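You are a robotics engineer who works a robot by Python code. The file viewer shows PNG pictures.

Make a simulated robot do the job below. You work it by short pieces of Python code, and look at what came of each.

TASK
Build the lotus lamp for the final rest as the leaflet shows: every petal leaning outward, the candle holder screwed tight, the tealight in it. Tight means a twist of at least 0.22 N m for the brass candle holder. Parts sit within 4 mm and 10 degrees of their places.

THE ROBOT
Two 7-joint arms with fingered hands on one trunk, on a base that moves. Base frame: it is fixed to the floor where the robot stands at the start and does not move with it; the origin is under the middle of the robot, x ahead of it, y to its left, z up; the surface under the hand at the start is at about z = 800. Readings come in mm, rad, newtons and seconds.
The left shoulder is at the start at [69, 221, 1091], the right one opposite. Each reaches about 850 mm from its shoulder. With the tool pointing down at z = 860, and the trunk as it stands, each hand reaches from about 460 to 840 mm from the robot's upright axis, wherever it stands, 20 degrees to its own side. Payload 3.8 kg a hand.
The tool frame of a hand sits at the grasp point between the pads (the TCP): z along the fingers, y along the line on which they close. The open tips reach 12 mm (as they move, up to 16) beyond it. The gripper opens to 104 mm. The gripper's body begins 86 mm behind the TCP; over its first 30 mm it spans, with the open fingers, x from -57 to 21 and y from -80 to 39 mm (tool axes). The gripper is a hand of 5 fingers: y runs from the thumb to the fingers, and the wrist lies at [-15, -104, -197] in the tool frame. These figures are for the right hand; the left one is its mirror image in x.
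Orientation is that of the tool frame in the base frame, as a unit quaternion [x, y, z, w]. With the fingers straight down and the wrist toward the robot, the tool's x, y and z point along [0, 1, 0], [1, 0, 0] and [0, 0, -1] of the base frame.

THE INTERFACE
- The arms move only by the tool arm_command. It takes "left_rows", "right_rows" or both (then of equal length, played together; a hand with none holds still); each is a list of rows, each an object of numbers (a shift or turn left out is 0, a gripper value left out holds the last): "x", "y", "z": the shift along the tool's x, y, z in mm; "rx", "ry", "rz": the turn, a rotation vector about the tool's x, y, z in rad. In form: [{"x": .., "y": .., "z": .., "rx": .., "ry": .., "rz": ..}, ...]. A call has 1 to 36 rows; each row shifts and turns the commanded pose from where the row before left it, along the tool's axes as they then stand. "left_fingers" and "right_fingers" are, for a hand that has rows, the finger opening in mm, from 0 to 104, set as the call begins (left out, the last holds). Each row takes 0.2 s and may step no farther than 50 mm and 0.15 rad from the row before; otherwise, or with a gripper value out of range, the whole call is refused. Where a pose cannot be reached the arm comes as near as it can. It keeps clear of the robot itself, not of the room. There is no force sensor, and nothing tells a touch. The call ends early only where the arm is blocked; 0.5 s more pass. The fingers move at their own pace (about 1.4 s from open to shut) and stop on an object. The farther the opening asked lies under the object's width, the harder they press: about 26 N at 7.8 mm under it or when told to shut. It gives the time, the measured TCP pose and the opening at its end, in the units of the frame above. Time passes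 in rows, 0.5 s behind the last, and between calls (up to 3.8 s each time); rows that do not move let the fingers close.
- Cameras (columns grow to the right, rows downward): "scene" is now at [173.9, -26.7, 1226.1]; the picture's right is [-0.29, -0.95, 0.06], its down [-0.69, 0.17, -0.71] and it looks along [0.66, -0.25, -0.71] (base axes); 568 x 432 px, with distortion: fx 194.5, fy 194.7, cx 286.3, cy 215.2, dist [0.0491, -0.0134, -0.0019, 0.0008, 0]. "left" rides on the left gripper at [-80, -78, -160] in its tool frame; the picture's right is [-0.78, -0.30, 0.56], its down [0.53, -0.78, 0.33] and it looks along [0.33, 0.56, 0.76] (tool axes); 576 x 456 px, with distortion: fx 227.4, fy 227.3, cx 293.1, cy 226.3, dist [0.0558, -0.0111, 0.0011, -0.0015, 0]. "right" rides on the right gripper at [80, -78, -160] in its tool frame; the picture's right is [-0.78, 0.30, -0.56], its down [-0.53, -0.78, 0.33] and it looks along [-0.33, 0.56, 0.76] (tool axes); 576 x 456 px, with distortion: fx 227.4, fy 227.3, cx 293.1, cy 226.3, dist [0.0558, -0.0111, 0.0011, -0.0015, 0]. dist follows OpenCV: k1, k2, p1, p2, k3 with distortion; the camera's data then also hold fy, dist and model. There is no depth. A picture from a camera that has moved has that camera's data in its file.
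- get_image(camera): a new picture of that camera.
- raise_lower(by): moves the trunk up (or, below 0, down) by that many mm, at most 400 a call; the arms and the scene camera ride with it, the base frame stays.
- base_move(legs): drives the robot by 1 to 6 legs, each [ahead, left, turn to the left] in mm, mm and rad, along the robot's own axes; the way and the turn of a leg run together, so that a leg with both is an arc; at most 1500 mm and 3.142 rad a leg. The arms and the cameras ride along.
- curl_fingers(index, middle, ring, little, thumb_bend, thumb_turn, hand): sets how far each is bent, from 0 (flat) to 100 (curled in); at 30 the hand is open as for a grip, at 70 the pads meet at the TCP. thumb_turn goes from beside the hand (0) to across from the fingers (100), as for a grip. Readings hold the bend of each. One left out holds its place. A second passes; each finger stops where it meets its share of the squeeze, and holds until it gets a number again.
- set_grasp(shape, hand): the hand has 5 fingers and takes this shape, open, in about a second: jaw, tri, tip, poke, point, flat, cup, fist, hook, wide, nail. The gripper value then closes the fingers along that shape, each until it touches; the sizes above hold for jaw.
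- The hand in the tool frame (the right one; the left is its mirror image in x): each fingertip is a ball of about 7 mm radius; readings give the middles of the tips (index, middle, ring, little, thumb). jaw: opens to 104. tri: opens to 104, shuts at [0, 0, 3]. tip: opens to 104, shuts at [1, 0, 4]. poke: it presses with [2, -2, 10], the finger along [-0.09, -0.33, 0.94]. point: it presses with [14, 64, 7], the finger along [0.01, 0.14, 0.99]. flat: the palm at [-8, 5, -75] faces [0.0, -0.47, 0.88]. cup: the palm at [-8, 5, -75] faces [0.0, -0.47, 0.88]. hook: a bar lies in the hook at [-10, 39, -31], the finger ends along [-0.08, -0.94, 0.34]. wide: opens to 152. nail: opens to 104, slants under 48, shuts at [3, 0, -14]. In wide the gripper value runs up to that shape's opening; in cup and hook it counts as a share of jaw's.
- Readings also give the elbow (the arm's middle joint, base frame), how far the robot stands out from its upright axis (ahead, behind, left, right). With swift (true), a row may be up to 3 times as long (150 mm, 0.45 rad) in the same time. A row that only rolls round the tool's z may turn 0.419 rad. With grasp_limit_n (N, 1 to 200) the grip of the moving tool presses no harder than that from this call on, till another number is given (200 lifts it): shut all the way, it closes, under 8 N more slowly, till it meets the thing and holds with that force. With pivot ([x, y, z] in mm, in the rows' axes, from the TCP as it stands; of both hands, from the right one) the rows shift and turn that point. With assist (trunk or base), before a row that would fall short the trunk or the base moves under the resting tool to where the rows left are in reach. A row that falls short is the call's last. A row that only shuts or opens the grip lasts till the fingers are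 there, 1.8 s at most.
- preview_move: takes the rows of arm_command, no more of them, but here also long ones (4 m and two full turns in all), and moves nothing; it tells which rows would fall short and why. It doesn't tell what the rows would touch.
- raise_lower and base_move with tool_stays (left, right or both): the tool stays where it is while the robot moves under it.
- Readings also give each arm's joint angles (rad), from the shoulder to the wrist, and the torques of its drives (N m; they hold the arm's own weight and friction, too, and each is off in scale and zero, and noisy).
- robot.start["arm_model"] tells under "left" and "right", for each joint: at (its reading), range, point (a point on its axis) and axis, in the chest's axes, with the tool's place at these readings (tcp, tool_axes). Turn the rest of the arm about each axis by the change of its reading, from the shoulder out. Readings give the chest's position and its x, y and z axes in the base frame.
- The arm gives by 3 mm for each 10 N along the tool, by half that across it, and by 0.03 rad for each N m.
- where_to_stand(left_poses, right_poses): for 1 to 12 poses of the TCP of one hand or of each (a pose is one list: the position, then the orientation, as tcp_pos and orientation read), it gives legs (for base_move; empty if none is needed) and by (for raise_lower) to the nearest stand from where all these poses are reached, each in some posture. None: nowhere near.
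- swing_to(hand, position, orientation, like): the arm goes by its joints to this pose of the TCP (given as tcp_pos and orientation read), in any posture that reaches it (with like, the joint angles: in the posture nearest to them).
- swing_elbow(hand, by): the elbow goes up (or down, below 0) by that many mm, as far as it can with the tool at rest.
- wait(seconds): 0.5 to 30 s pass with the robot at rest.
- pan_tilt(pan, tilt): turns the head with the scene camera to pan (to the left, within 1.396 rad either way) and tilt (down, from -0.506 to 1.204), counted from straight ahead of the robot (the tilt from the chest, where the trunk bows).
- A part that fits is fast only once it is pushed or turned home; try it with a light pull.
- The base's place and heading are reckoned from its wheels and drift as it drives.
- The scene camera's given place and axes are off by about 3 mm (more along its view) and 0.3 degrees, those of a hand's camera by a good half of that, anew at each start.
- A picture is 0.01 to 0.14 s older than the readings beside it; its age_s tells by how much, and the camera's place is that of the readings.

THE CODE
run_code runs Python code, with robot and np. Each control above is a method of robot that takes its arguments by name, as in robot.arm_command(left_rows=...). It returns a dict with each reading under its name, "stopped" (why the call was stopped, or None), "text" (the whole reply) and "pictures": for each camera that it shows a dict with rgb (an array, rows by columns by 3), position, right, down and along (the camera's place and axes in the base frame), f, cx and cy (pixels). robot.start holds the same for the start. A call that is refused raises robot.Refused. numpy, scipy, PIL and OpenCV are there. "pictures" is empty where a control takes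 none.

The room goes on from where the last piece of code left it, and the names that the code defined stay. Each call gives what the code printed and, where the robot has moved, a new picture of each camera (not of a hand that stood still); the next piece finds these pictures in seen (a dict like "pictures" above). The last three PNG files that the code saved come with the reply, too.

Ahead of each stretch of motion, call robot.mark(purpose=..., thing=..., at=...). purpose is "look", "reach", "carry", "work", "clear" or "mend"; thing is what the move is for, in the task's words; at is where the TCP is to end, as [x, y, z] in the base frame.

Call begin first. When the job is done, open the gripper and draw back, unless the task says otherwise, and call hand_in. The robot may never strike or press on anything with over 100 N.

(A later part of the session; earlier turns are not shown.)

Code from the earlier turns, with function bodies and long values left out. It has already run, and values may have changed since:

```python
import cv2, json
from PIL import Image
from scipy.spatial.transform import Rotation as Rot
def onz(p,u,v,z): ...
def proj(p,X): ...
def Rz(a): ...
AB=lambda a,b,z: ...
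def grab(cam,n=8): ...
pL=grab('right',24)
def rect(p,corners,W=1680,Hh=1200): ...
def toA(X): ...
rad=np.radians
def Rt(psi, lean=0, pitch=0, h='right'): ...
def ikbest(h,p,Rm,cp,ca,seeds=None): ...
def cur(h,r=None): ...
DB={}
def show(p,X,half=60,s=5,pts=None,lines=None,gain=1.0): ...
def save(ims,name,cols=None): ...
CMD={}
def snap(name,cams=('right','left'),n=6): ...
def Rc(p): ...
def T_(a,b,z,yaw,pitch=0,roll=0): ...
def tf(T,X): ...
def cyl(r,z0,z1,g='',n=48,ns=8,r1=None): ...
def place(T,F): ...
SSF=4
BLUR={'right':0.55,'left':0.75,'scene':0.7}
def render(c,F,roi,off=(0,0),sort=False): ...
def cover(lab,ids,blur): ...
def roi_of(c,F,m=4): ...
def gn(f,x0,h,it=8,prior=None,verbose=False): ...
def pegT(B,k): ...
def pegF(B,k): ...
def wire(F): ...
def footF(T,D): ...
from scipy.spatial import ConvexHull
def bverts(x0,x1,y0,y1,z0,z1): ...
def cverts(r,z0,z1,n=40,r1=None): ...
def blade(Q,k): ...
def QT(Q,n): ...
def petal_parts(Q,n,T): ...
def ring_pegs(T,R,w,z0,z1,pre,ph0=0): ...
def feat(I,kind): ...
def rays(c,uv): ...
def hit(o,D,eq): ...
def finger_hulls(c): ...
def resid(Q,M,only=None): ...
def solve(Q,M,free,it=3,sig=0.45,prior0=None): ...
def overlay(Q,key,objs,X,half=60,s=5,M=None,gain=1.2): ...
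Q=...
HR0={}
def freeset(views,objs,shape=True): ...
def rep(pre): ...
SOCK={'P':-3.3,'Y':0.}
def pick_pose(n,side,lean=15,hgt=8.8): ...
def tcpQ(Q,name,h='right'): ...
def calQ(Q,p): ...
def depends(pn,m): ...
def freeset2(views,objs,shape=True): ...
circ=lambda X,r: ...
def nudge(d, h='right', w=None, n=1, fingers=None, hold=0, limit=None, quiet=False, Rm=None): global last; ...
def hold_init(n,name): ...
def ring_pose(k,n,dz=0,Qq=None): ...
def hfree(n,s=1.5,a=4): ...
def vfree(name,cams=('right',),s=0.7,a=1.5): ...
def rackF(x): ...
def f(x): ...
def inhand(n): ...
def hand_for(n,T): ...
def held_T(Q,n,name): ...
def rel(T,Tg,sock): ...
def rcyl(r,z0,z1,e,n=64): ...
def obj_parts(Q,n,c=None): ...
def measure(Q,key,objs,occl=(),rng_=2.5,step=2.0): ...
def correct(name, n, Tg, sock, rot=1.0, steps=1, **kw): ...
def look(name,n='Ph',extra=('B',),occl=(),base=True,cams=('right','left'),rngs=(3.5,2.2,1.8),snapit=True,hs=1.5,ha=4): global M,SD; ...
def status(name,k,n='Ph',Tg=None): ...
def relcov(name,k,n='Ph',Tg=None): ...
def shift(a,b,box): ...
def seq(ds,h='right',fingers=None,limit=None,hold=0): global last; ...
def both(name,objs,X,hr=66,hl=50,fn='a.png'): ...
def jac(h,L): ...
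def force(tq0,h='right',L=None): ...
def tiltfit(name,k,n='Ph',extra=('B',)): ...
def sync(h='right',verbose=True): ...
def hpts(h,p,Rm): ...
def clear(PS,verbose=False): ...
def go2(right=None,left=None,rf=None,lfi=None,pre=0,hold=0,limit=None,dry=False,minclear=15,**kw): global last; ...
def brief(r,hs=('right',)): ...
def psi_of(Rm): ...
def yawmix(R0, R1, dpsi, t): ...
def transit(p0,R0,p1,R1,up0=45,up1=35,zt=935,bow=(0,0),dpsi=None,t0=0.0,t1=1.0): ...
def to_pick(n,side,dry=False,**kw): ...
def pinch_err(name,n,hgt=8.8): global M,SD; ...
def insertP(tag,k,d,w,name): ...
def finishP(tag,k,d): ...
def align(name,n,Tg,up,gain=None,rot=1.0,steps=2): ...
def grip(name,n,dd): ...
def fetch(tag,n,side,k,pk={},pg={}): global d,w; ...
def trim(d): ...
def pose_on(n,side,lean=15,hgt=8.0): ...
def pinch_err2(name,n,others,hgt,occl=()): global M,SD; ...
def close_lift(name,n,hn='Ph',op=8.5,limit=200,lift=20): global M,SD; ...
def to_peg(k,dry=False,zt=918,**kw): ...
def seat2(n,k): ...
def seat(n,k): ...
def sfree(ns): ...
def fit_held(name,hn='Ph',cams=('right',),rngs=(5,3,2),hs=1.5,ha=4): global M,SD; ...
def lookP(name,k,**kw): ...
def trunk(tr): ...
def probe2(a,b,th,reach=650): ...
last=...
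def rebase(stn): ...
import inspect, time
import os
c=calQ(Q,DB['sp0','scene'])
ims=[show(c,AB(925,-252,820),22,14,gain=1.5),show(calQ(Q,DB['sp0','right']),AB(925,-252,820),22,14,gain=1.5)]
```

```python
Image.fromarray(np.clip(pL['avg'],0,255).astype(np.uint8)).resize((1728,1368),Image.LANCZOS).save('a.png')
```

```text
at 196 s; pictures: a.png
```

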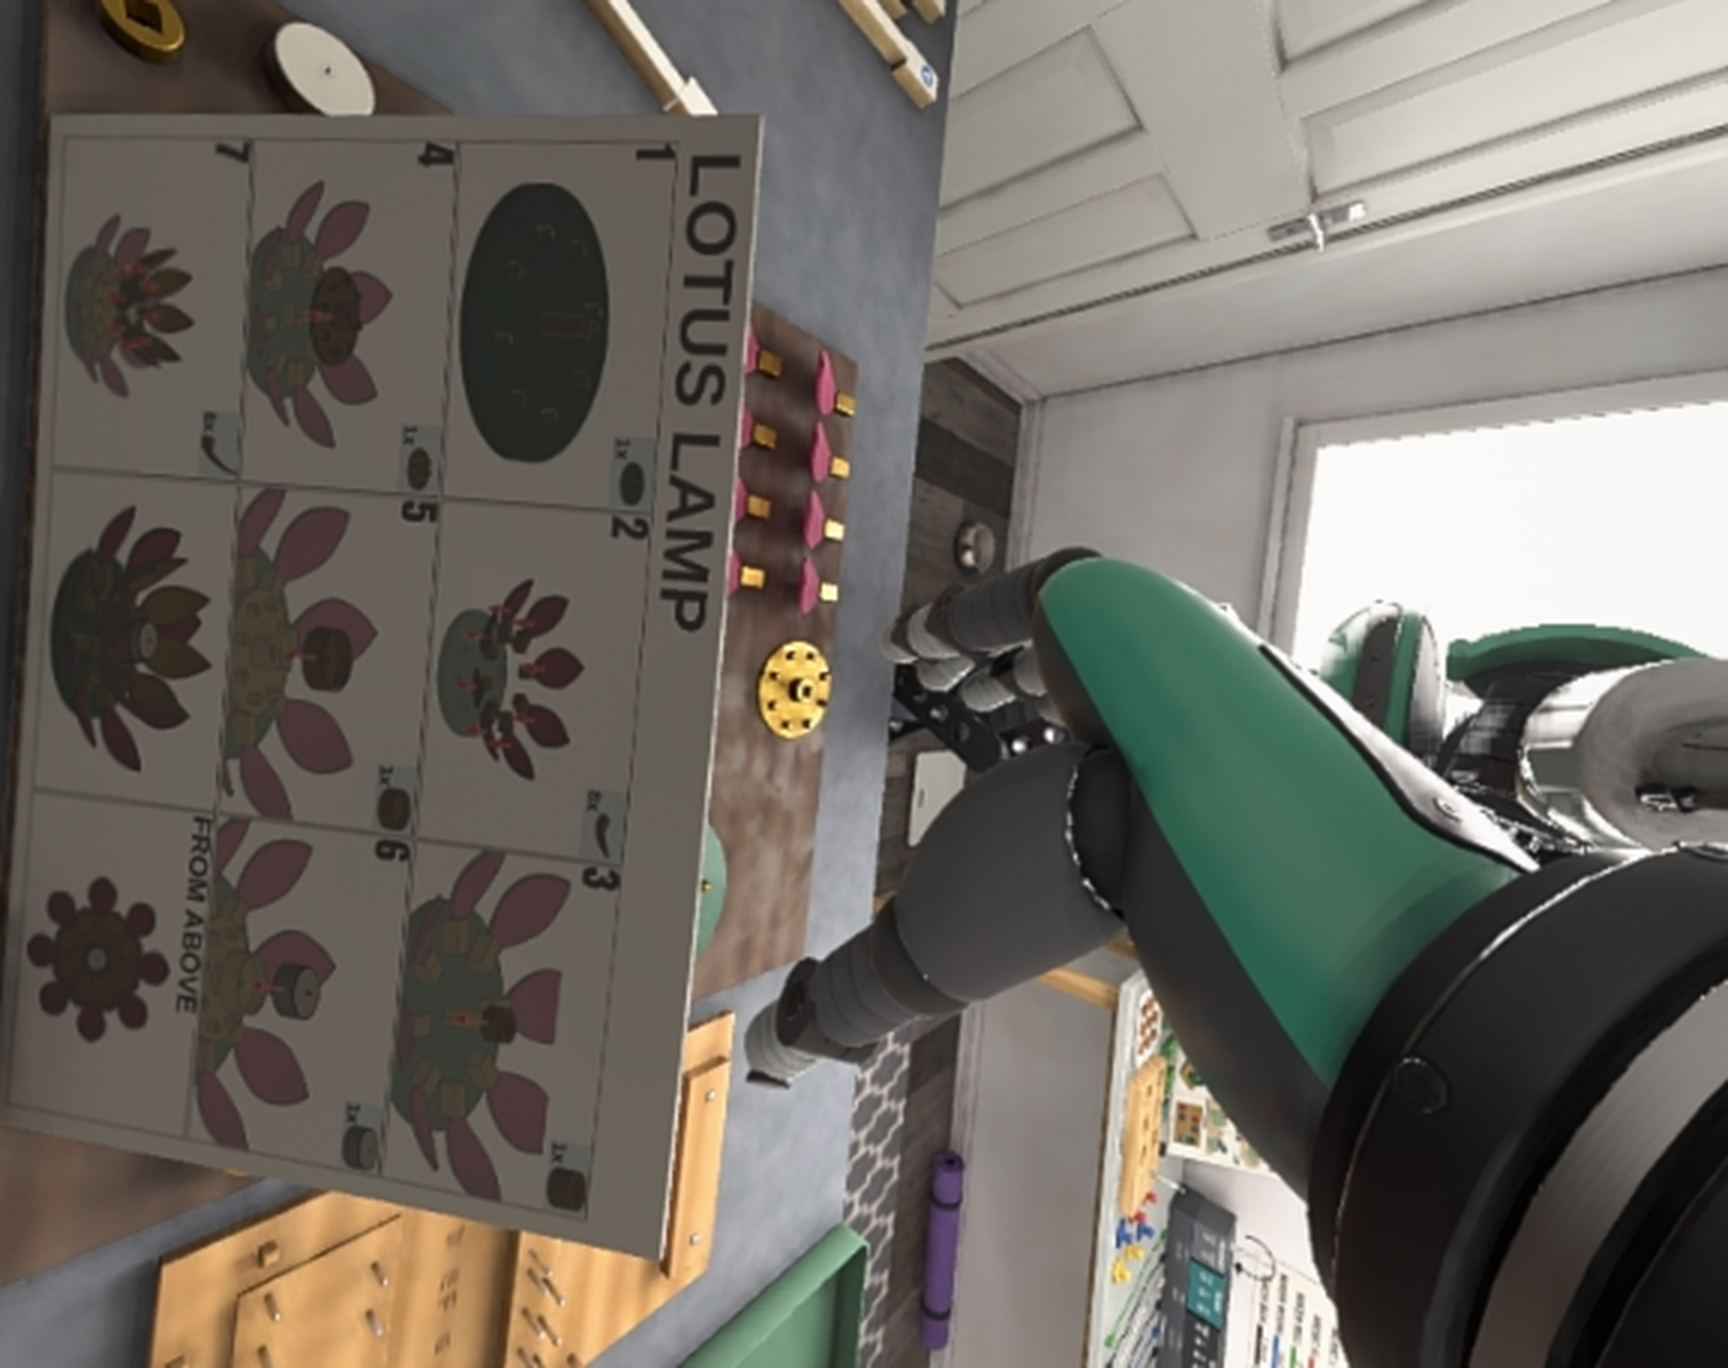

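```python
print({k:pL[k] for k in pL if k not in('rgb','avg','_R')}, BLUR, SSF, DB['high','right']['stance'])
pL.setdefault('cam','right'); pL.setdefault('name','leaf'); pL.setdefault('stance','s0'); DB['leaf','right']=pL
# ---- tiny ray caster: solids are (convex outer) minus (convex hole)
def iv_cyl(o,D,r,z0,z1,cx=0,cy=0):
    ox,oy=o[0]-cx,o[1]-cy; a=D[:,0]**2+D[:,1]**2+1e-12; b=ox*D[:,0]+oy*D[:,1]; cc=ox*ox+oy*oy-r*r; q=b*b-a*cc; s=np.sqrt(np.maximum(q,0))
    t0=np.where(q>0,(-b-s)/a,1e9); t1=np.where(q>0,(-b+s)/a,-1e9)
    u0=(z0-o[2])/D[:,2]; u1=(z1-o[2])/D[:,2]; ua=np.minimum(u0,u1); ub=np.maximum(u0,u1)
    return np.maximum(t0,ua),np.minimum(t1,ub),np.where(ua>t0,0,1),np.where(ub<t1,0,1)   # face 0 = flat, 1 = round
def iv_box(o,D,lo,hi,yaw=0):
    Z=Rz(rad(yaw)); o=o@Z; D=D@Z; D=np.where(np.abs(D)<1e-9,1e-9,D); a=(np.array(lo)-o)/D; b=(np.array(hi)-o)/D; ta=np.minimum(a,b); tb=np.maximum(a,b)
    return ta.max(1),tb.min(1),2-ta.argmax(1),2-tb.argmin(1)    # face 0 = flat, 1 = y, 2 = x
class Scene:
    def __init__(s,o,D): s.o0=o; s.D0=D; s.t=np.full(len(D),1e8); s.lab=np.zeros(len(D),int); s.ids={}; s.u=np.zeros(len(D))
    def frame(s,T): s.o=(s.o0-T[0])@T[1]; s.D=s.D0@T[1]
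    def put(s,m,t,name,u=None):
        i=s.ids.setdefault(name,len(s.ids)+1); m=m&(t<s.t)&(t>0); s.t[m]=t[m]; s.lab[m]=i; s.u[m]=0 if u is None else u[m]
    def ang(s,t,cx=0,cy=0):
        P=s.o+s.D*t[:,None]; a=np.arctan2(P[:,1]-cy,P[:,0]-cx)-np.arctan2(s.o[1]-cy,s.o[0]-cx); return np.sin(a)
    def cyl(s,name,r,z0,z1,hole=None,cx=0,cy=0):
        t0,t1,f0,_=iv_cyl(s.o,s.D,r,z0,z1,cx,cy); m=t0<t1
        if hole is not None:
            h0,h1,_,g1=hole; ins=m&(h0<=t0)&(h1>t0)
            for k in range(3): s.put(ins&(h1<t1)&(g1==k),h1,name+'h%d'%k)
            m=m&~ins
        s.put(m&(f0==0),t0,name+'t'); s.put(m&(f0==1),t0,name+'~',s.ang(t0,cx,cy))
    def box(s,name,lo,hi,yaw=0):
        t0,t1,f0,_=iv_box(s.o,s.D,lo,hi,yaw)
        for k in range(3): s.put((t0<t1)&(f0==k),t0,name+str(k))
_rc={}
def roi_rays(c,roi,ss=4):
    key=(c['cam'],roi,ss)
    if key not in _rc:
        x0,y0,x1,y1=roi; X,Y=np.meshgrid((np.arange((x1-x0)*ss)+.5)/ss-.5+x0,(np.arange((y1-y0)*ss)+.5)/ss-.5+y0); _rc[key]=rays(c,np.c_[X.ravel(),Y.ravel()])@Rc(c)
    return _rc[key]@Rc(c).T
def photo2(c,draw,roi,wt=None,ret=False,ss=4,blur=None):
    x0,y0,x1,y1=roi; W,Hh=x1-x0,y1-y0; S_=Scene(np.array(c['position']),roi_rays(c,roi,ss)); draw(S_); cols=[]; bl=blur or BLUR[c['cam']]
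    f=lambda m:cv2.GaussianBlur(cv2.resize(m.reshape(Hh*ss,W*ss).astype(np.float32),(W,Hh),interpolation=cv2.INTER_AREA),(0,0),bl,borderType=cv2.BORDER_REPLICATE)
    for g,i in S_.ids.items():
        m=S_.lab==i
        if not m.any(): continue
        if g[-1]=='~': cols+=[f(m*np.maximum(0,1-np.abs(S_.u-u0)/0.5)) for u0 in(-1,-.5,0,.5,1)]
        else: cols.append(f(m))
    bg=f(S_.lab==0); y,x=np.mgrid[0:Hh,0:W]; x=x/W-.5; y=y/Hh-.5; cols+=[bg,bg*x,bg*y,bg*x*x,bg*y*y,bg*x*y]
    A=np.stack(cols,-1).reshape(Hh*W,-1); I=c['avg'][y0:y1,x0:x1].reshape(-1,3); w=np.ones(Hh*W) if wt is None else wt.ravel()
    Aw=A*w[:,None]; co=np.linalg.solve(Aw.T@Aw+1e-3*np.eye(A.shape[1]),Aw.T@(I*w[:,None])); res=(A@co-I)*w[:,None]
    return (res.ravel(),(A@co).reshape(Hh,W,3),I.reshape(Hh,W,3),w.reshape(Hh,W)) if ret else res.ravel()
def hullmask(c,V,roi,grow=3):
    x0,y0,x1,y1=roi; uv=proj(c,V)-[x0,y0]; m=np.zeros((y1-y0,x1-x0),np.uint8); cv2.fillConvexPoly(m,np.round(uv[ConvexHull(uv).vertices]*16).astype(np.int32),1,cv2.LINE_8,4)
    if grow>0: m=cv2.dilate(m,cv2.getStructuringElement(cv2.MORPH_ELLIPSE,(2*grow+1,2*grow+1)))
    return m.astype(float)
def roiV(c,V,m=5): return roi_of(c,[('',V)],m)
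def cmp2(r,s=10,gain=1.4):
    _,A,I,w=r; g=lambda X:cv2.resize(np.clip(X*gain,0,255).astype(np.uint8),None,fx=s,fy=s,interpolation=cv2.INTER_CUBIC)
    return [g(I),g(A*(w[...,None]>0))]
def drawS(S_,T,r,h,w,name='S'):
    S_.frame(T); S_.cyl(name,r,0,h,hole=iv_box(S_.o,S_.D,[-w/2,-w/2,-5],[w/2,w/2,h+5]))
ims=[]
for key in [('leaf','right'),('high','left'),('high','right'),('sp0','scene')]:
    ims.append(overlay(Q,key,['S','T'],AB(935,-252,820),45 if key[0]=='leaf' else 30,7 if key[0]=='leaf' else 10,gain=1.5))
save(ims,'a.png',2)
```

```text
{'position': array([ 929.8, -318.6, 1286.6]), 'right': array([-0.6293,  0.1025,  0.7704]), 'down': array([0.2713, 0.9579, 0.0942]), 'along': array([-0.7283,  0.2683, -0.6305]), 'f': 227.4, 'cx': 293.1, 'cy': 226.3, 'fy': 227.3, 'dist': array([ 0.0558, -0.0111,  0.0011, -0.0015,  0.    ]), 'model': 'radial', 'age_s': 0.025, 'sd': 5.501145362854004} {'right': 0.55, 'left': 0.75, 'scene': 0.7} 4 s0
at 196 s; pictures: a.png
```

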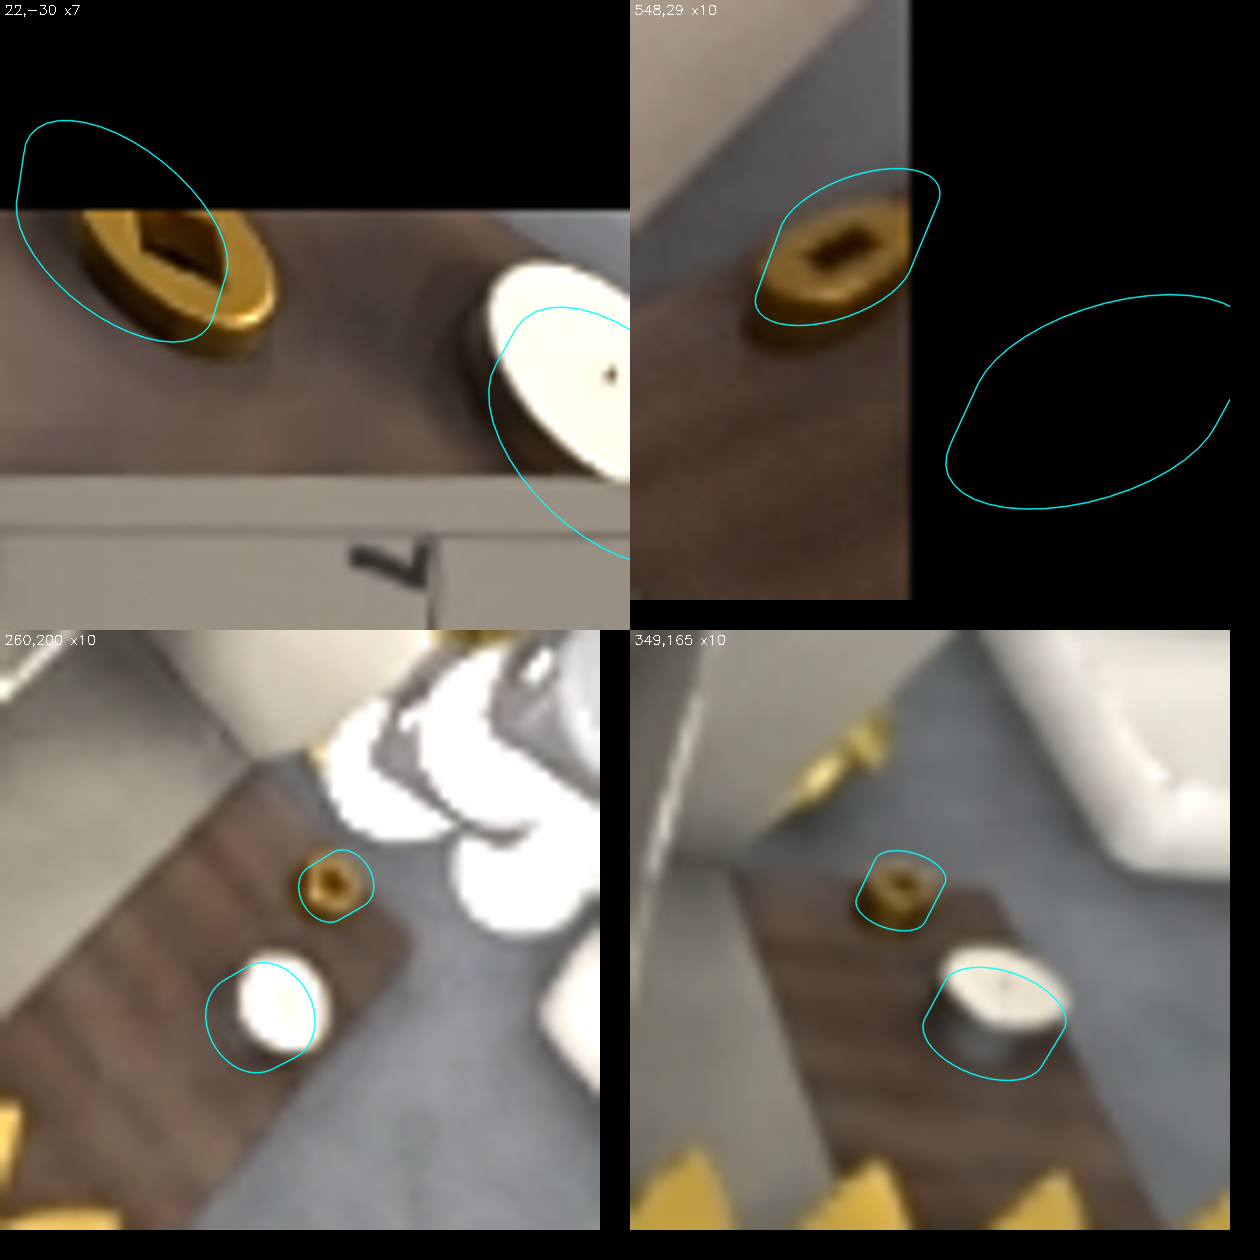

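```python
def top_from(key,uv,z): return toA(onz(calQ(Q,DB[key]),*uv,z)).round(1)
print(top_from(('high','left'),(548+21.2-.5,29+24.8-.5),830),top_from(('high','right'),(260+33.3-.5,200+25.2-.5),830),top_from(('sp0','scene'),(349+27.3-.5,165+25.2-.5),830),top_from(('leaf','right'),(22+185/7-.5,-30+235/7-.5),830))
print('tealight',top_from(('high','right'),(260+28.3-.5,200+37-.5),830),top_from(('sp0','scene'),(349+37.5-.5,165+35.7-.5),830),top_from(('leaf','right'),(22+610/7-.5,-30+378/7-.5),830))
ims=[]
for key in [('leaf','right'),('high','left')]:
    c=calQ(Q,DB[key]); x0=[954,-243,0,12,17,10.4]; V=tf(T_(954,-243,Q['zb'],0),cverts(13,0,18)); roi=roiV(c,V); wt=hullmask(c,V,roi,2)
    best=None
    for yw in (0,30,60):
        f=lambda x,ret=False:photo2(c,lambda S_:drawS(S_,T_(x[0],x[1],Q['zb'],x[2]),x[3],x[4],x[5]),roi,wt,ret)
        x,e=gn(f,[954,-243,yw,12,17,10.4],[.4,.4,3,.3,.6,.4],it=14)
        if best is None or e<best[1]: best=(x,e)
    print(key,best[0].round(2),round(best[1],2)); ims+=cmp2(f(best[0],True))
save(ims,'a.png',2)
```

```text
[ 952.9 -241.8  830. ] [ 953.  -243.3  830. ] [ 953.1 -242.9  830. ] [ 953.3 -248.2  830. ]
tealight [ 897.5 -259.9  830. ] [ 899.1 -262.3  830. ] [ 894.6 -266.6  830. ]
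('leaf', 'right') [ 953.56 -248.48   98.14   12.28   14.37   10.43] 5.59
('high', 'left') [ 954.39 -243.26    5.04   12.63   14.14    9.9 ] 3.72
at 196 s; pictures: a.png
```

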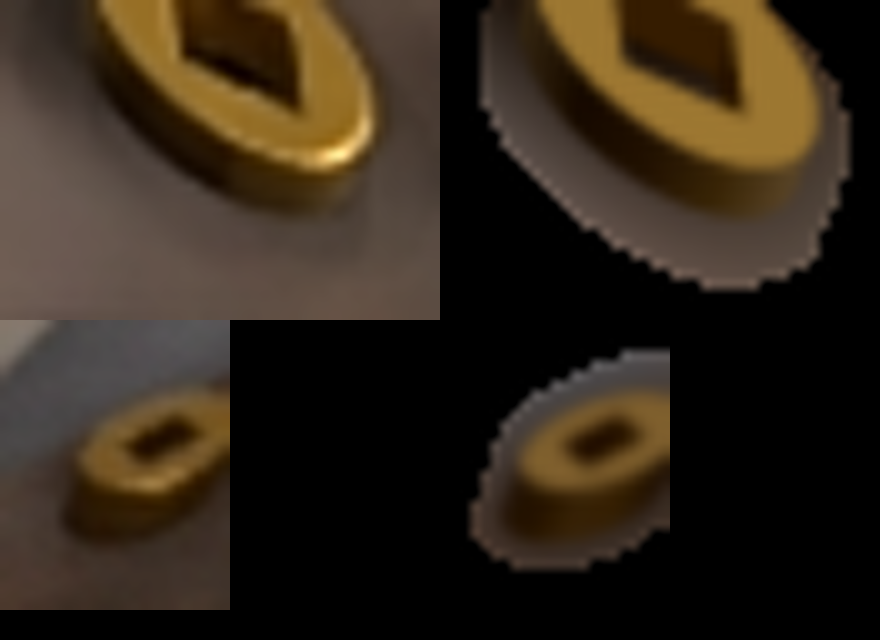

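```python
Q.update({'S.a':954.3,'S.b':-243.5,'S.yaw':7.,'S.r':12.3,'S.h':14.6,'S.w':10.4,'T.a':899.,'T.b':-261.5})
cp=np.array(last['chest position']);ca=np.array(last['chest axes'])
for ps in (-38,20,40,51,70,90,141): print(ps,[round(float(ikbest('right',p,Rt(ps),cp,ca)[0]),2) for p in (AB(954,-243,828),AB(676.5,201.8,843),AB(676.5,201.8,900))])
Rs=Rt(50); W=[(AB(890,-318,915),Rs),(AB(950,-262,880),Rs),(AB(954.3,-243.5,860),Rs)]
robot.mark(purpose="reach",thing="brass spacer",at=AB(954.3,-243.5,828).tolist())
go2(W,rf=42)
print(last['right_fingertips'],last['right_bend'])
snap('sp1',('right',))
save([overlay(Q,('sp1','right'),['S','T','Y7'],AB(945,-243,830),110,4)],'a.png')
```

```text
-38 [0.58, 0.4, 0.4]
20 [0.97, 0.54, 0.53]
40 [0.89, 0.51, 0.5]
51 [0.75, 0.52, 0.51]
70 [0.5, 0.59, 0.57]
90 [-0.17, 0.7, 0.69]
141 [-0.59, 0.6, 0.6]
rows 8 clear leaflet/other hand (20, 671) 
t 198.4 | right A[951.7, -244.8, 858.4] op 41.9 q [1.47, 1.18, -1.21, 0.98, 1.89, -1.1, -0.84]
   err right [-2.6 -1.3 -1.6]
[[8.7, 28.3, 4.8], [-8.5, 28.3, 3.7], [-24.7, -6.8, -55.2], [-35.9, -8.2, -61.8], [-0.5, -29.1, 3.3]] [54.0, 54.0, 95.0, 96.0, 53.0, 100.0]
at 198 s; pictures: scene, right, a.png
```

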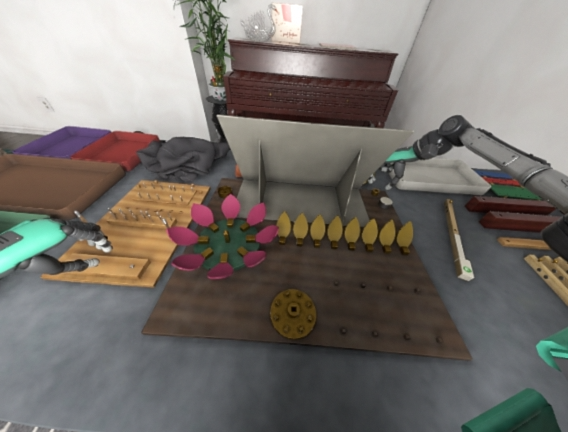

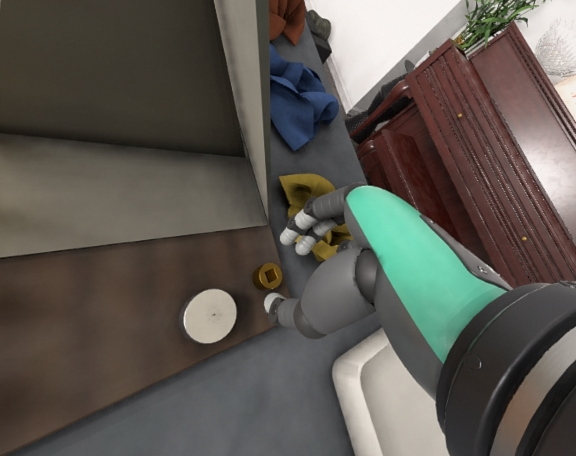

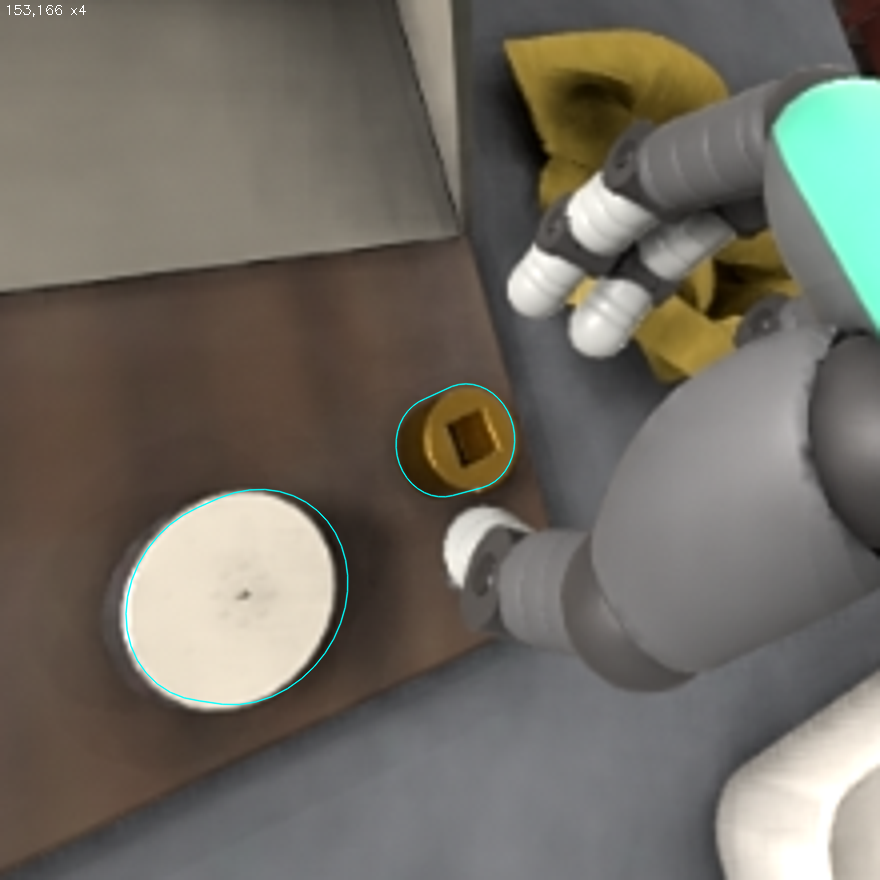

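```python
key=('sp1','right'); c=calQ(Q,DB[key])
def fmask(c,roi,grow=2):
    # 1 where no finger covers the picture
    x0,y0,x1,y1=roi; D=roi_rays(c,roi,1); m=np.zeros(len(D),bool)
    for eq in finger_hulls(c): m|=np.isfinite(hit(np.array(c['position']),D,eq))
    m=m.reshape(y1-y0,x1-x0).astype(np.uint8)
    if grow>0: m=cv2.dilate(m,np.ones((2*grow+1,2*grow+1),np.uint8))
    return 1.-m
V=tf(QT(Q,'S'),cverts(13,0,16)); roi=roiV(c,V); wt=hullmask(c,V,roi,2)*fmask(c,roi,1)
f=lambda x,ret=False:photo2(c,lambda S_:drawS(S_,T_(x[0],x[1],Q['zb'],x[2]),x[3],x[4],x[5]),roi,wt,ret)
x,e=gn(f,[954.3,-244,7,12.3,14.6,10.4],[.3,.3,2,.25,.5,.3],it=14); print(x.round(2),e); ims=cmp2(f(x,True)); xS=x
V=tf(T_(896,-262,Q['zb'],0),cverts(20,0,18)); roi=roiV(c,V); wt=hullmask(c,V,roi,2)
def drawT(S_,T,r,h): S_.frame(T); S_.cyl('T',r,0,h)
f=lambda x,ret=False:photo2(c,lambda S_:drawT(S_,T_(x[0],x[1],Q['zb'],0),x[2],x[3]),roi,wt,ret)
x,e=gn(f,[896,-262,18.5,16],[.3,.3,.25,.5],it=14); print(x.round(2),e); ims+=cmp2(f(x,True),6,1.0); xT=x
save(ims,'a.png',2)
print(toA(tcpQ(Q,'sp1')[0]),toA(c['position']))
```

```text
[ 954.75 -244.15    5.15   12.37   13.78   10.16] 5.641680186648876
[ 899.7  -261.82   20.28    3.29] 5.158319450509895
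[ 951.69921445 -244.1044816   860.49279561] [ 842.56267319 -251.9003576  1019.55667458]
at 198 s; pictures: a.png
```

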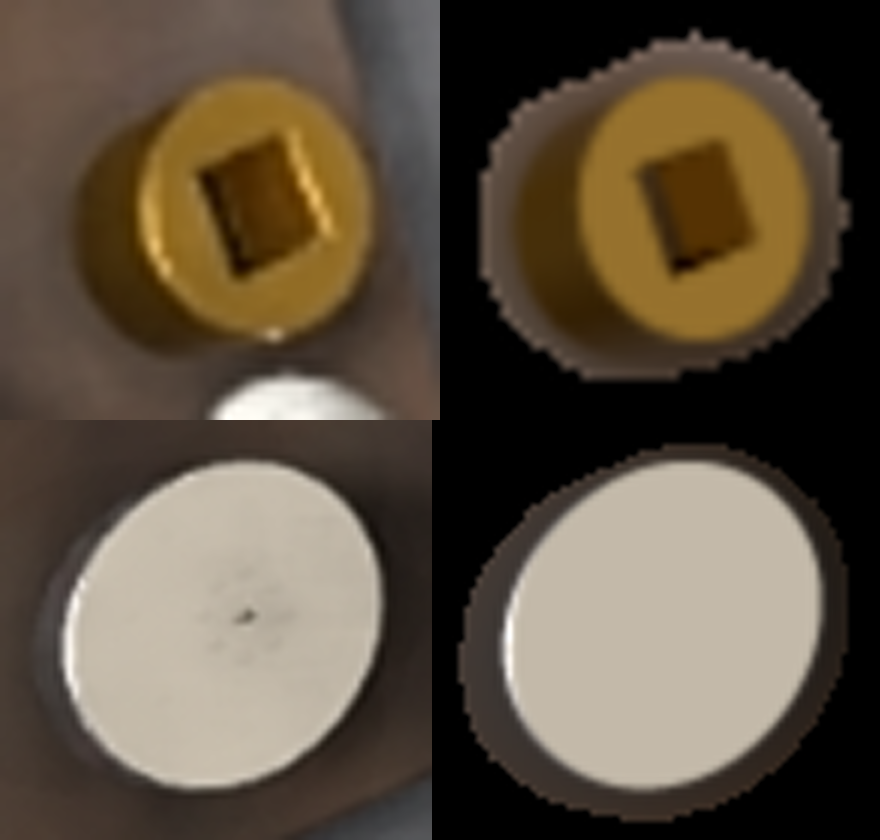

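```python
Q.update({'S.a':954.75,'S.b':-244.15,'S.yaw':5.5,'S.r':12.37,'S.h':14.0,'S.w':10.2,'T.a':896.1,'T.b':-261.2,'T.r':19.,'T.h':16.})
t,Rm=tcpQ(Q,'sp1'); tgt=AB(954.75,-244.15,813+9.7)-Rm@[0,0.7,4.0]; d=tgt-t; print(toA(d))
go2([(CMD['right'][0]+d*[.8,.8,.45],CMD['right'][1]),(CMD['right'][0]+d*[.8,.8,1],CMD['right'][1])],v=14,minclear=8)
snap('sp2',('right',)); key=('sp2','right'); c=calQ(Q,DB[key])
V=tf(QT(Q,'S'),cverts(13,0,16)); roi=roiV(c,V); wt=hullmask(c,V,roi,2)*fmask(c,roi,1)
f=lambda x,ret=False:photo2(c,lambda S_:drawS(S_,T_(x[0],x[1],x[3],x[2]),12.37,14.0,10.2),roi,wt,ret)
x,e=gn(f,[954.75,-244.15,5.5,813],[.3,.3,2,.5],it=14); print(x.round(2),e); ims=cmp2(f(x,True))
t,Rm=tcpQ(Q,'sp2'); print('tcp',toA(t),'spacer bottom in tool',(Rm.T@(AB(x[0],x[1],x[3])-t)).round(2))
save(ims+[overlay(Q,key,['S','T'],AB(945,-243,830),70,4)],'a.png')
```

```text
[  2.59719627  -0.57665297 -33.79139851]
rows 4 clear leaflet/other hand (21, 663) 
t 199.4 | right A[956.6, -245.5, 826.1] op 41.9 q [1.4, 1.14, -1.19, 0.92, 1.92, -1.06, -0.9]
   err right [ 0.3 -1.6 -0.1]
[ 955.54 -244.41    5.65  812.17] 7.347724754028701
tcp [ 956.28579893 -246.08169078  827.07913249] spacer bottom in tool [ 1.66  0.78 14.91]
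at 199 s; pictures: scene, right, a.png
```

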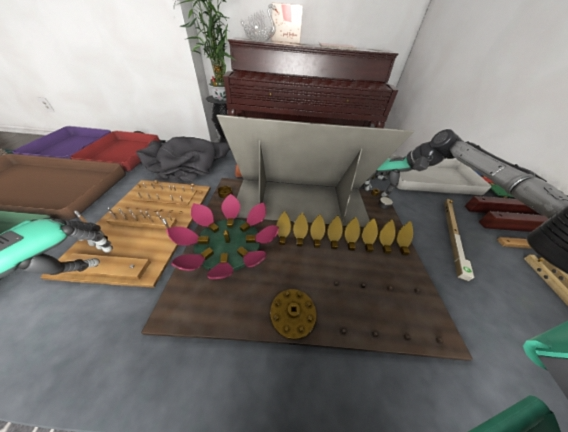

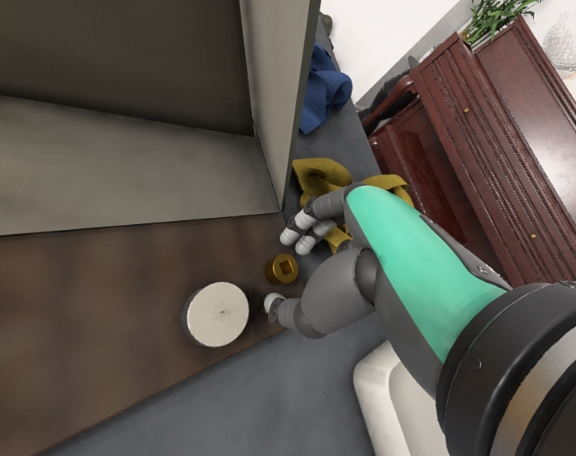

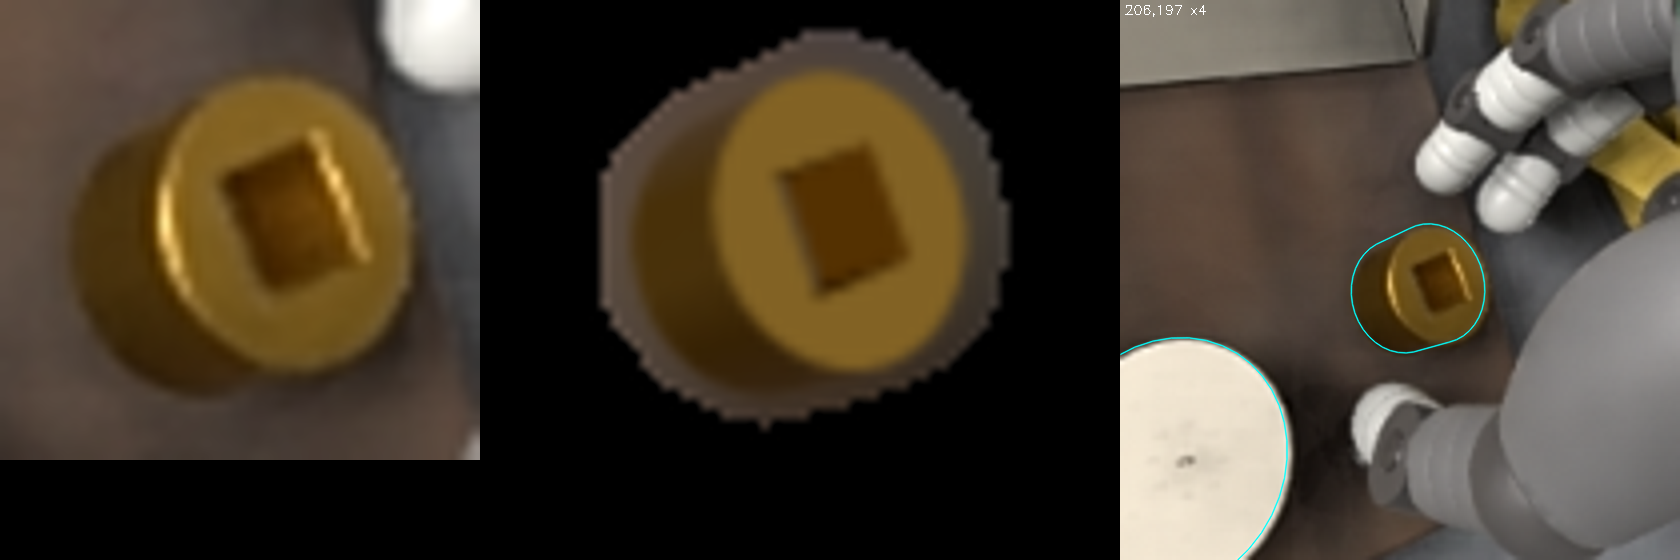

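```python
nudge(Rm@[1.0,0,1.7]); nudge([0,0,0],fingers=13.5,limit=200); print(last['right_fingertips'],last['right_bend'])
snap('sp3',('right',))
robot.mark(purpose="carry",thing="brass spacer",at=AB(676.5,201.8,842).tolist())
go2([(CMD['right'][0]+AB(0,-4,32),CMD['right'][1])],v=16,minclear=8); print(last['right_fingertips'],last['right_bend'])
snap('sp4',('right',))
save([show(DB[k,'right'],(285,270),50,6,gain=1.2) for k in('sp3','sp4')],'a.png')
```

```text
t 200.0 | right A[955.1, -243.9, 824.0] op 41.9 q [1.39, 1.14, -1.19, 0.94, 1.92, -1.05, -0.89]
t 201.3 | right A[955.2, -244.0, 823.9] op 15.4 q [1.39, 1.14, -1.19, 0.93, 1.92, -1.05, -0.89]
[[8.6, 15.0, 4.0], [-9.5, 14.2, 4.2], [-24.9, -6.7, -60.5], [-36.2, -8.1, -65.9], [0.3, -15.6, 2.8]] [64.0, 65.0, 98.0, 99.0, 63.0, 100.0]
rows 4 clear leaflet/other hand (23, 664) 
t 202.6 | right A[956.9, -247.9, 857.3] op 16.5 q [1.45, 1.16, -1.17, 0.94, 1.88, -1.11, -0.86]
   err right [ 1.3 -0.6  0.8]
[[9.3, 13.6, 4.6], [-9.5, 14.2, 4.2], [-25.0, -4.5, -66.0], [-36.5, -4.9, -70.8], [-0.7, -17.2, 2.4]] [65.0, 65.0, 100.0, 100.0, 62.0, 100.0]
at 203 s; pictures: scene, right, a.png
```

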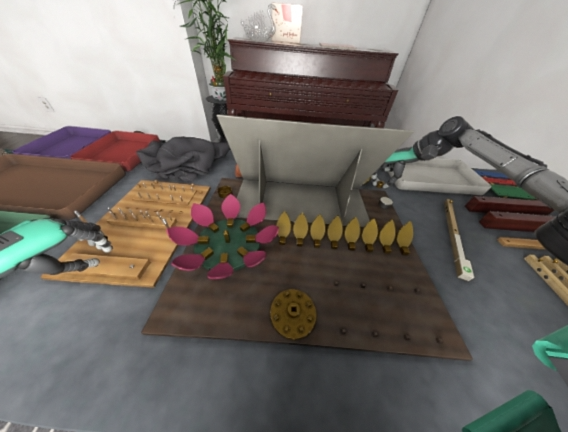

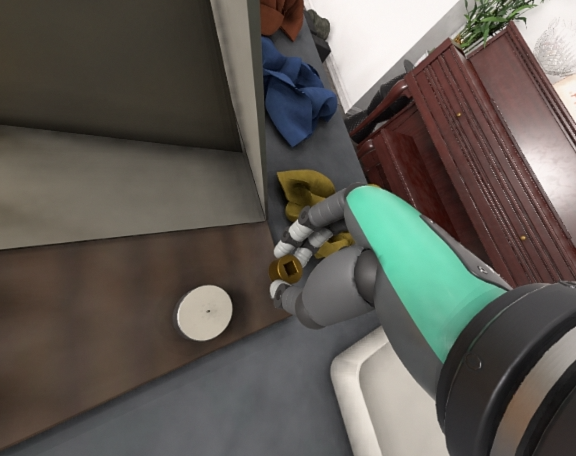

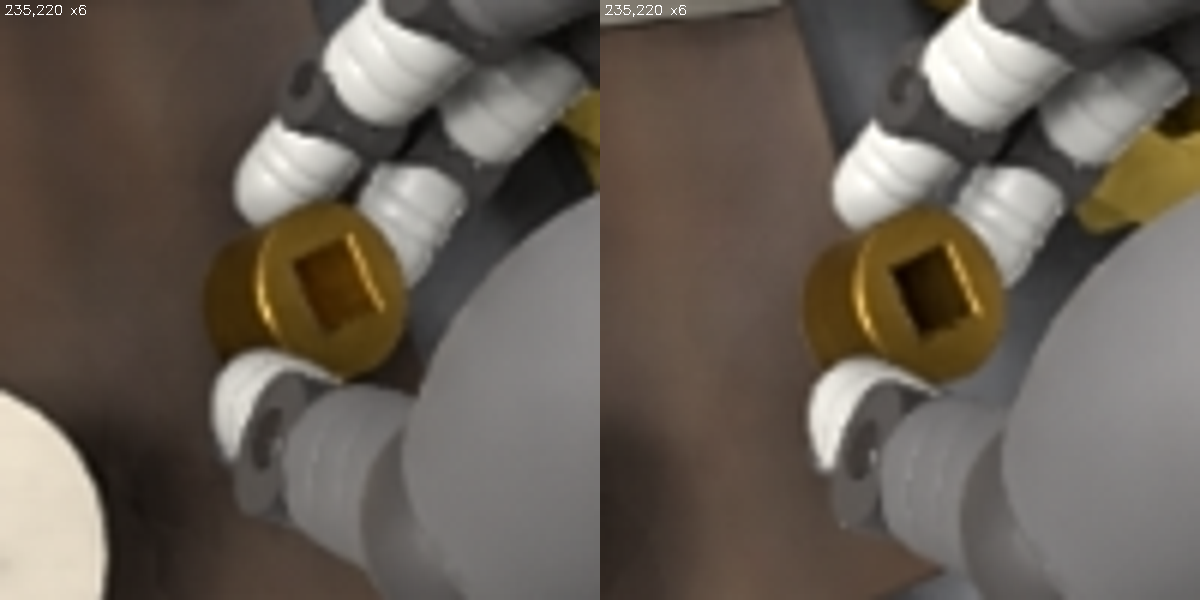

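```python
nudge([0,0,0],fingers=8.5); print(last['right_fingertips'],last['right_bend'])
snap('sp5',('right',))
def whitemask(c,roi,grow=1,thr=0.17):
    # 1 where the picture shows no pale or grey finger
    x0,y0,x1,y1=roi; I=c['avg'][y0:y1,x0:x1]; sat=(I[...,0]-I[...,2])/(I[...,0]+10); m=((sat<thr)&(fmask(c,roi,3)==0)).astype(np.uint8)
    return 1.-cv2.dilate(m,np.ones((2*grow+1,2*grow+1),np.uint8))
def held_pose(x,R0,t,Rm): return t+Rm@x[:3],Rm@Rot.from_rotvec(rad(x[3:6])).as_matrix()@R0
def fitS(name,x0,ret=False):
    c=calQ(Q,DB[name,'right']); t,Rm=tcpQ(Q,name)
    V=tf(held_pose(x0,HR0['Sh'],t,Rm),cverts(13,0,15)); roi=roiV(c,V); wt=hullmask(c,V,roi,2)*whitemask(c,roi)
    f=lambda x,ret=False:photo2(c,lambda S_:drawS(S_,held_pose(x,HR0['Sh'],t,Rm),12.37,14.0,10.2),roi,wt,ret)
    x,e=gn(f,x0,[.25,.25,.4,1.5,1.5,2],it=14); print(name,x.round(2),round(e,2)); return x,cmp2(f(x,True))
t,Rm=tcpQ(Q,'sp2'); HR0['Sh']=Rm.T@QT(Q,'S')[1]; ims=[]
for nm in('sp3','sp4','sp5'):
    xs,im=fitS(nm,np.array([0,0,12.5,0,0,0.])); ims+=im
save(ims,'a.png',2)
```

```text
t 203.3 | right A[956.7, -247.7, 856.9] op 13.2 q [1.45, 1.16, -1.17, 0.94, 1.88, -1.11, -0.86]
[[9.3, 14.3, 4.1], [-9.5, 14.2, 4.2], [-24.7, -4.2, -65.3], [-36.5, -4.8, -69.8], [-0.1, -15.3, 2.0]] [64.0, 65.0, 100.0, 100.0, 63.0, 100.0]
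sp3 [-2.03  1.57 12.84  1.65 -2.7  -3.03] 7.31
sp4 [-1.73  0.44 12.52  2.12 -1.73 -2.88] 7.46
sp5 [-1.64  1.64 12.55  0.96 -1.83 -1.88] 8.36
at 203 s; pictures: scene, a.png
```

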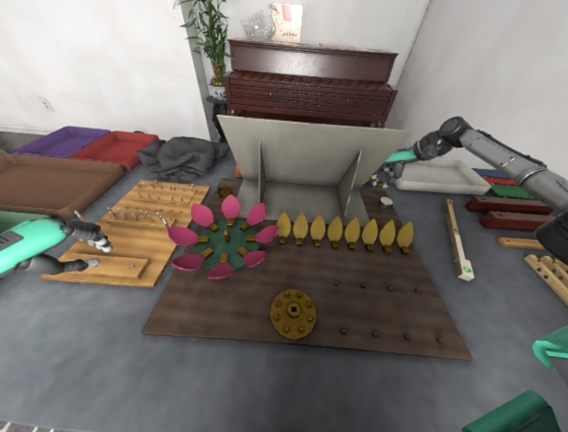

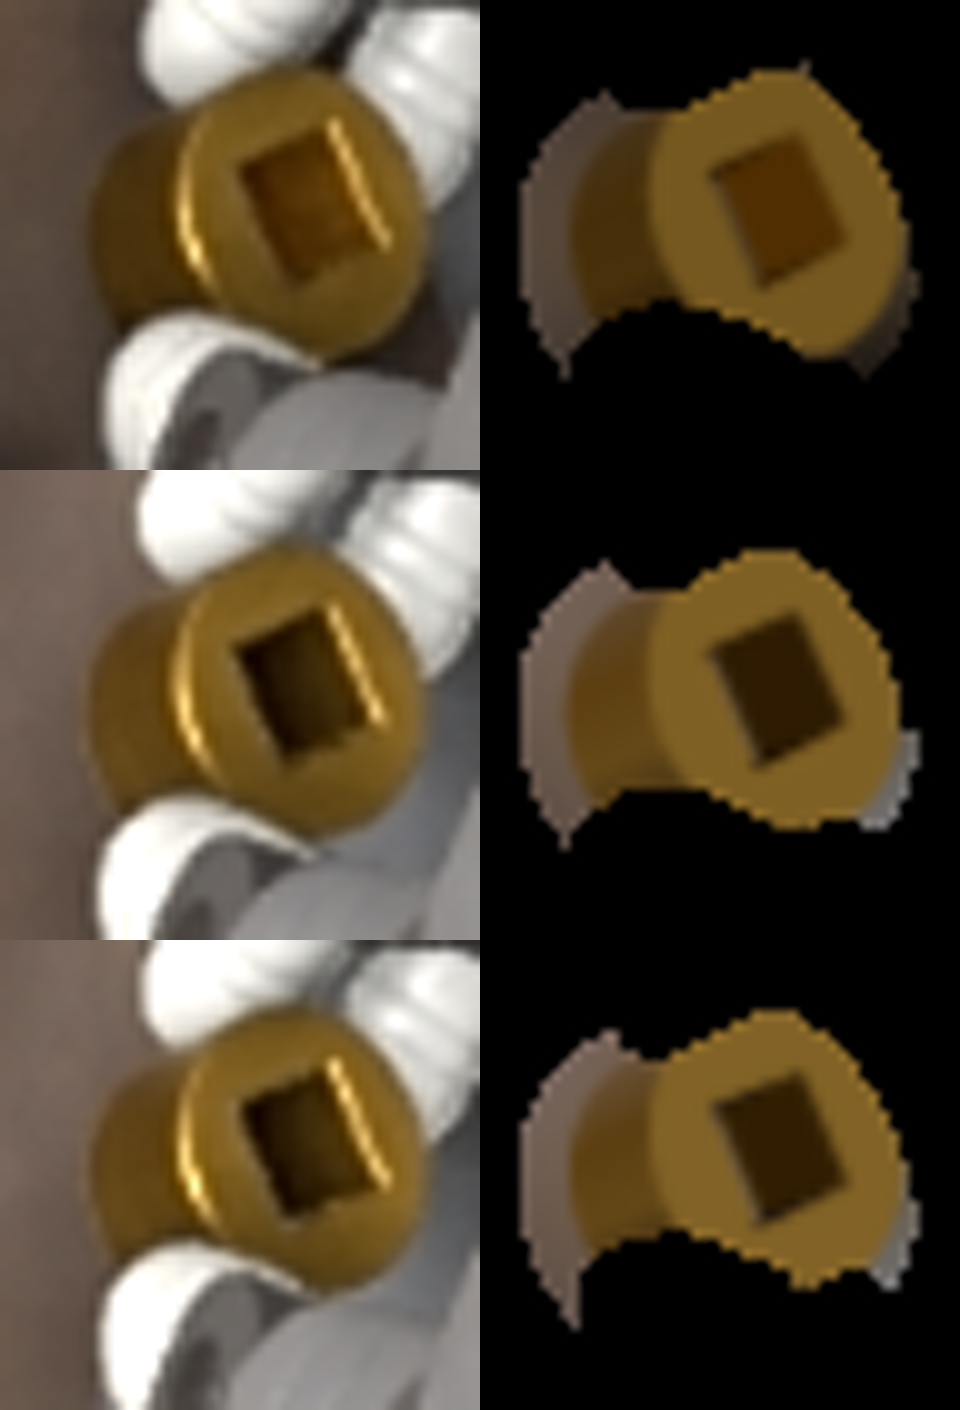

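```python
def drawPost(S_,T,w,h,yaw,tr,th):
    S_.frame(T); S_.box('post',[-w/2,-w/2,0],[w/2,w/2,h],yaw); S_.cyl('stub',tr,h,h+th)
ims=[]; res=[]
for nm in ['p1_h','p1_s','p2_s','p3_s','p4_s','p5_s','p6_s','p7c_s','p8_s']:
    c=calQ(Q,DB[nm,'right']); T0=QT(Q,'B'); T0=(T0[0]+[0,0,Q['B.h']],T0[1]); V=tf(T0,cverts(7,0,41)); 
    try:
        roi=roiV(c,V); wt=hullmask(c,V,roi,1)*fmask(c,roi,2)
        f=lambda x,ret=False:photo2(c,lambda S_:drawPost(S_,(tf(T0,[x[0],x[1],0]),T0[1]),x[2],x[3],x[4],x[5],x[6]),roi,wt,ret)
        x,e=gn(f,[0,0,9.8,33,0,3,7.7],[.25,.25,.3,.5,2,.2,.5],it=12); print(nm,x.round(2),round(e,1),round(np.linalg.norm(c['position']-T0[0]))); ims+=cmp2(f(x,True),6); res.append(x)
    except Exception as ex: print(nm,ex)
print(np.median(res,0).round(2)); save(ims,'a.png',6)
```

```text
p1_h [-1.31 -1.7   6.13 22.95  3.68 -0.22 10.05] 0.6 254
p1_s [ -2.49  -5.     0.75  17.21 -16.02   3.5   21.42] 0.9 236
p2_s [-1.74 -0.31 10.23 33.7   1.53  1.91  7.61] 7.5 175
p3_s [2.000e-02 4.000e-02 7.230e+00 3.204e+01 9.600e-01 3.500e+00 1.163e+01] 8.3 173
p4_s [-1.14  1.15  9.12 33.09  1.03  3.41 10.87] 8.8 174
p5_s [ 0.1   0.63 10.12 33.12 -2.2   2.31  7.89] 6.5 175
p6_s [ 3.63 -3.12  1.08 27.97 29.07  5.58 10.56] 4.1 236
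p7c_s [ 0.46  0.47  9.54 33.15  2.12  2.83  9.27] 6.0 168
p8_s [-0.83  0.   13.94 37.67 27.74  3.63  5.83] 2.9 237
[-0.83  0.    9.12 33.09  1.53  3.41 10.05]
at 203 s; pictures: none, as the robot has not moved
```

```python
Q['B.syaw']=0.; Q['B.sw']=9.8
def setheld(n,x): Q.update(dict(zip([n+'.'+k for k in('hx','hy','hz','rx','ry','rz')],map(float,x))))
def getheld(n): return np.array([Q[n+'.'+k] for k in('hx','hy','hz','rx','ry','rz')])
setheld('Sh',xs); SOCK['S']=0
def onpost(z,k=0): T=QT(Q,'B'); return tf(T,[0,0,Q['B.h']+z]),T[1]@Rz(rad(90*k))
p1,R1=hand_for('Sh',onpost(48)); print(toA(p1),psi_of(R1))
R0=CMD['right'][1]
W=[(AB(925,-285,900),R0),(AB(790,-290,925),R0),(AB(680,-190,925),R1),(AB(655,60,925),R1),(p1+[0,0,28],R1),(p1,R1)]
go2(W,v=32,w=0.1); print(last['right_opening'],last['right_fingertips'])
snap('sp6')
save([overlay(Q,('sp6','right'),['B'],tf(onpost(40),[0,0,0]),60,6),overlay(Q,('sp6','left'),['B'],tf(onpost(40),[0,0,0]),40,9,gain=1.6)],'a.png')
```

```text
[674.40239264 201.1303833  889.22417583] 51.122784918761184
rows 26 clear leaflet/other hand (33, 177) 
t 208.9 | right A[674.9, 199.6, 888.4] op 9.2 q [1.41, 0.65, -1.22, 2.03, 0.92, -1.31, 0.8]
   err right [ 0.5 -1.6 -0.8]
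9.2 [[8.9, 11.1, 4.4], [-8.7, 10.4, 2.6], [-25.7, -7.2, -54.4], [-36.1, -8.4, -62.2], [0.1, -12.1, 3.3]]
at 209 s; pictures: scene, right, a.png
```

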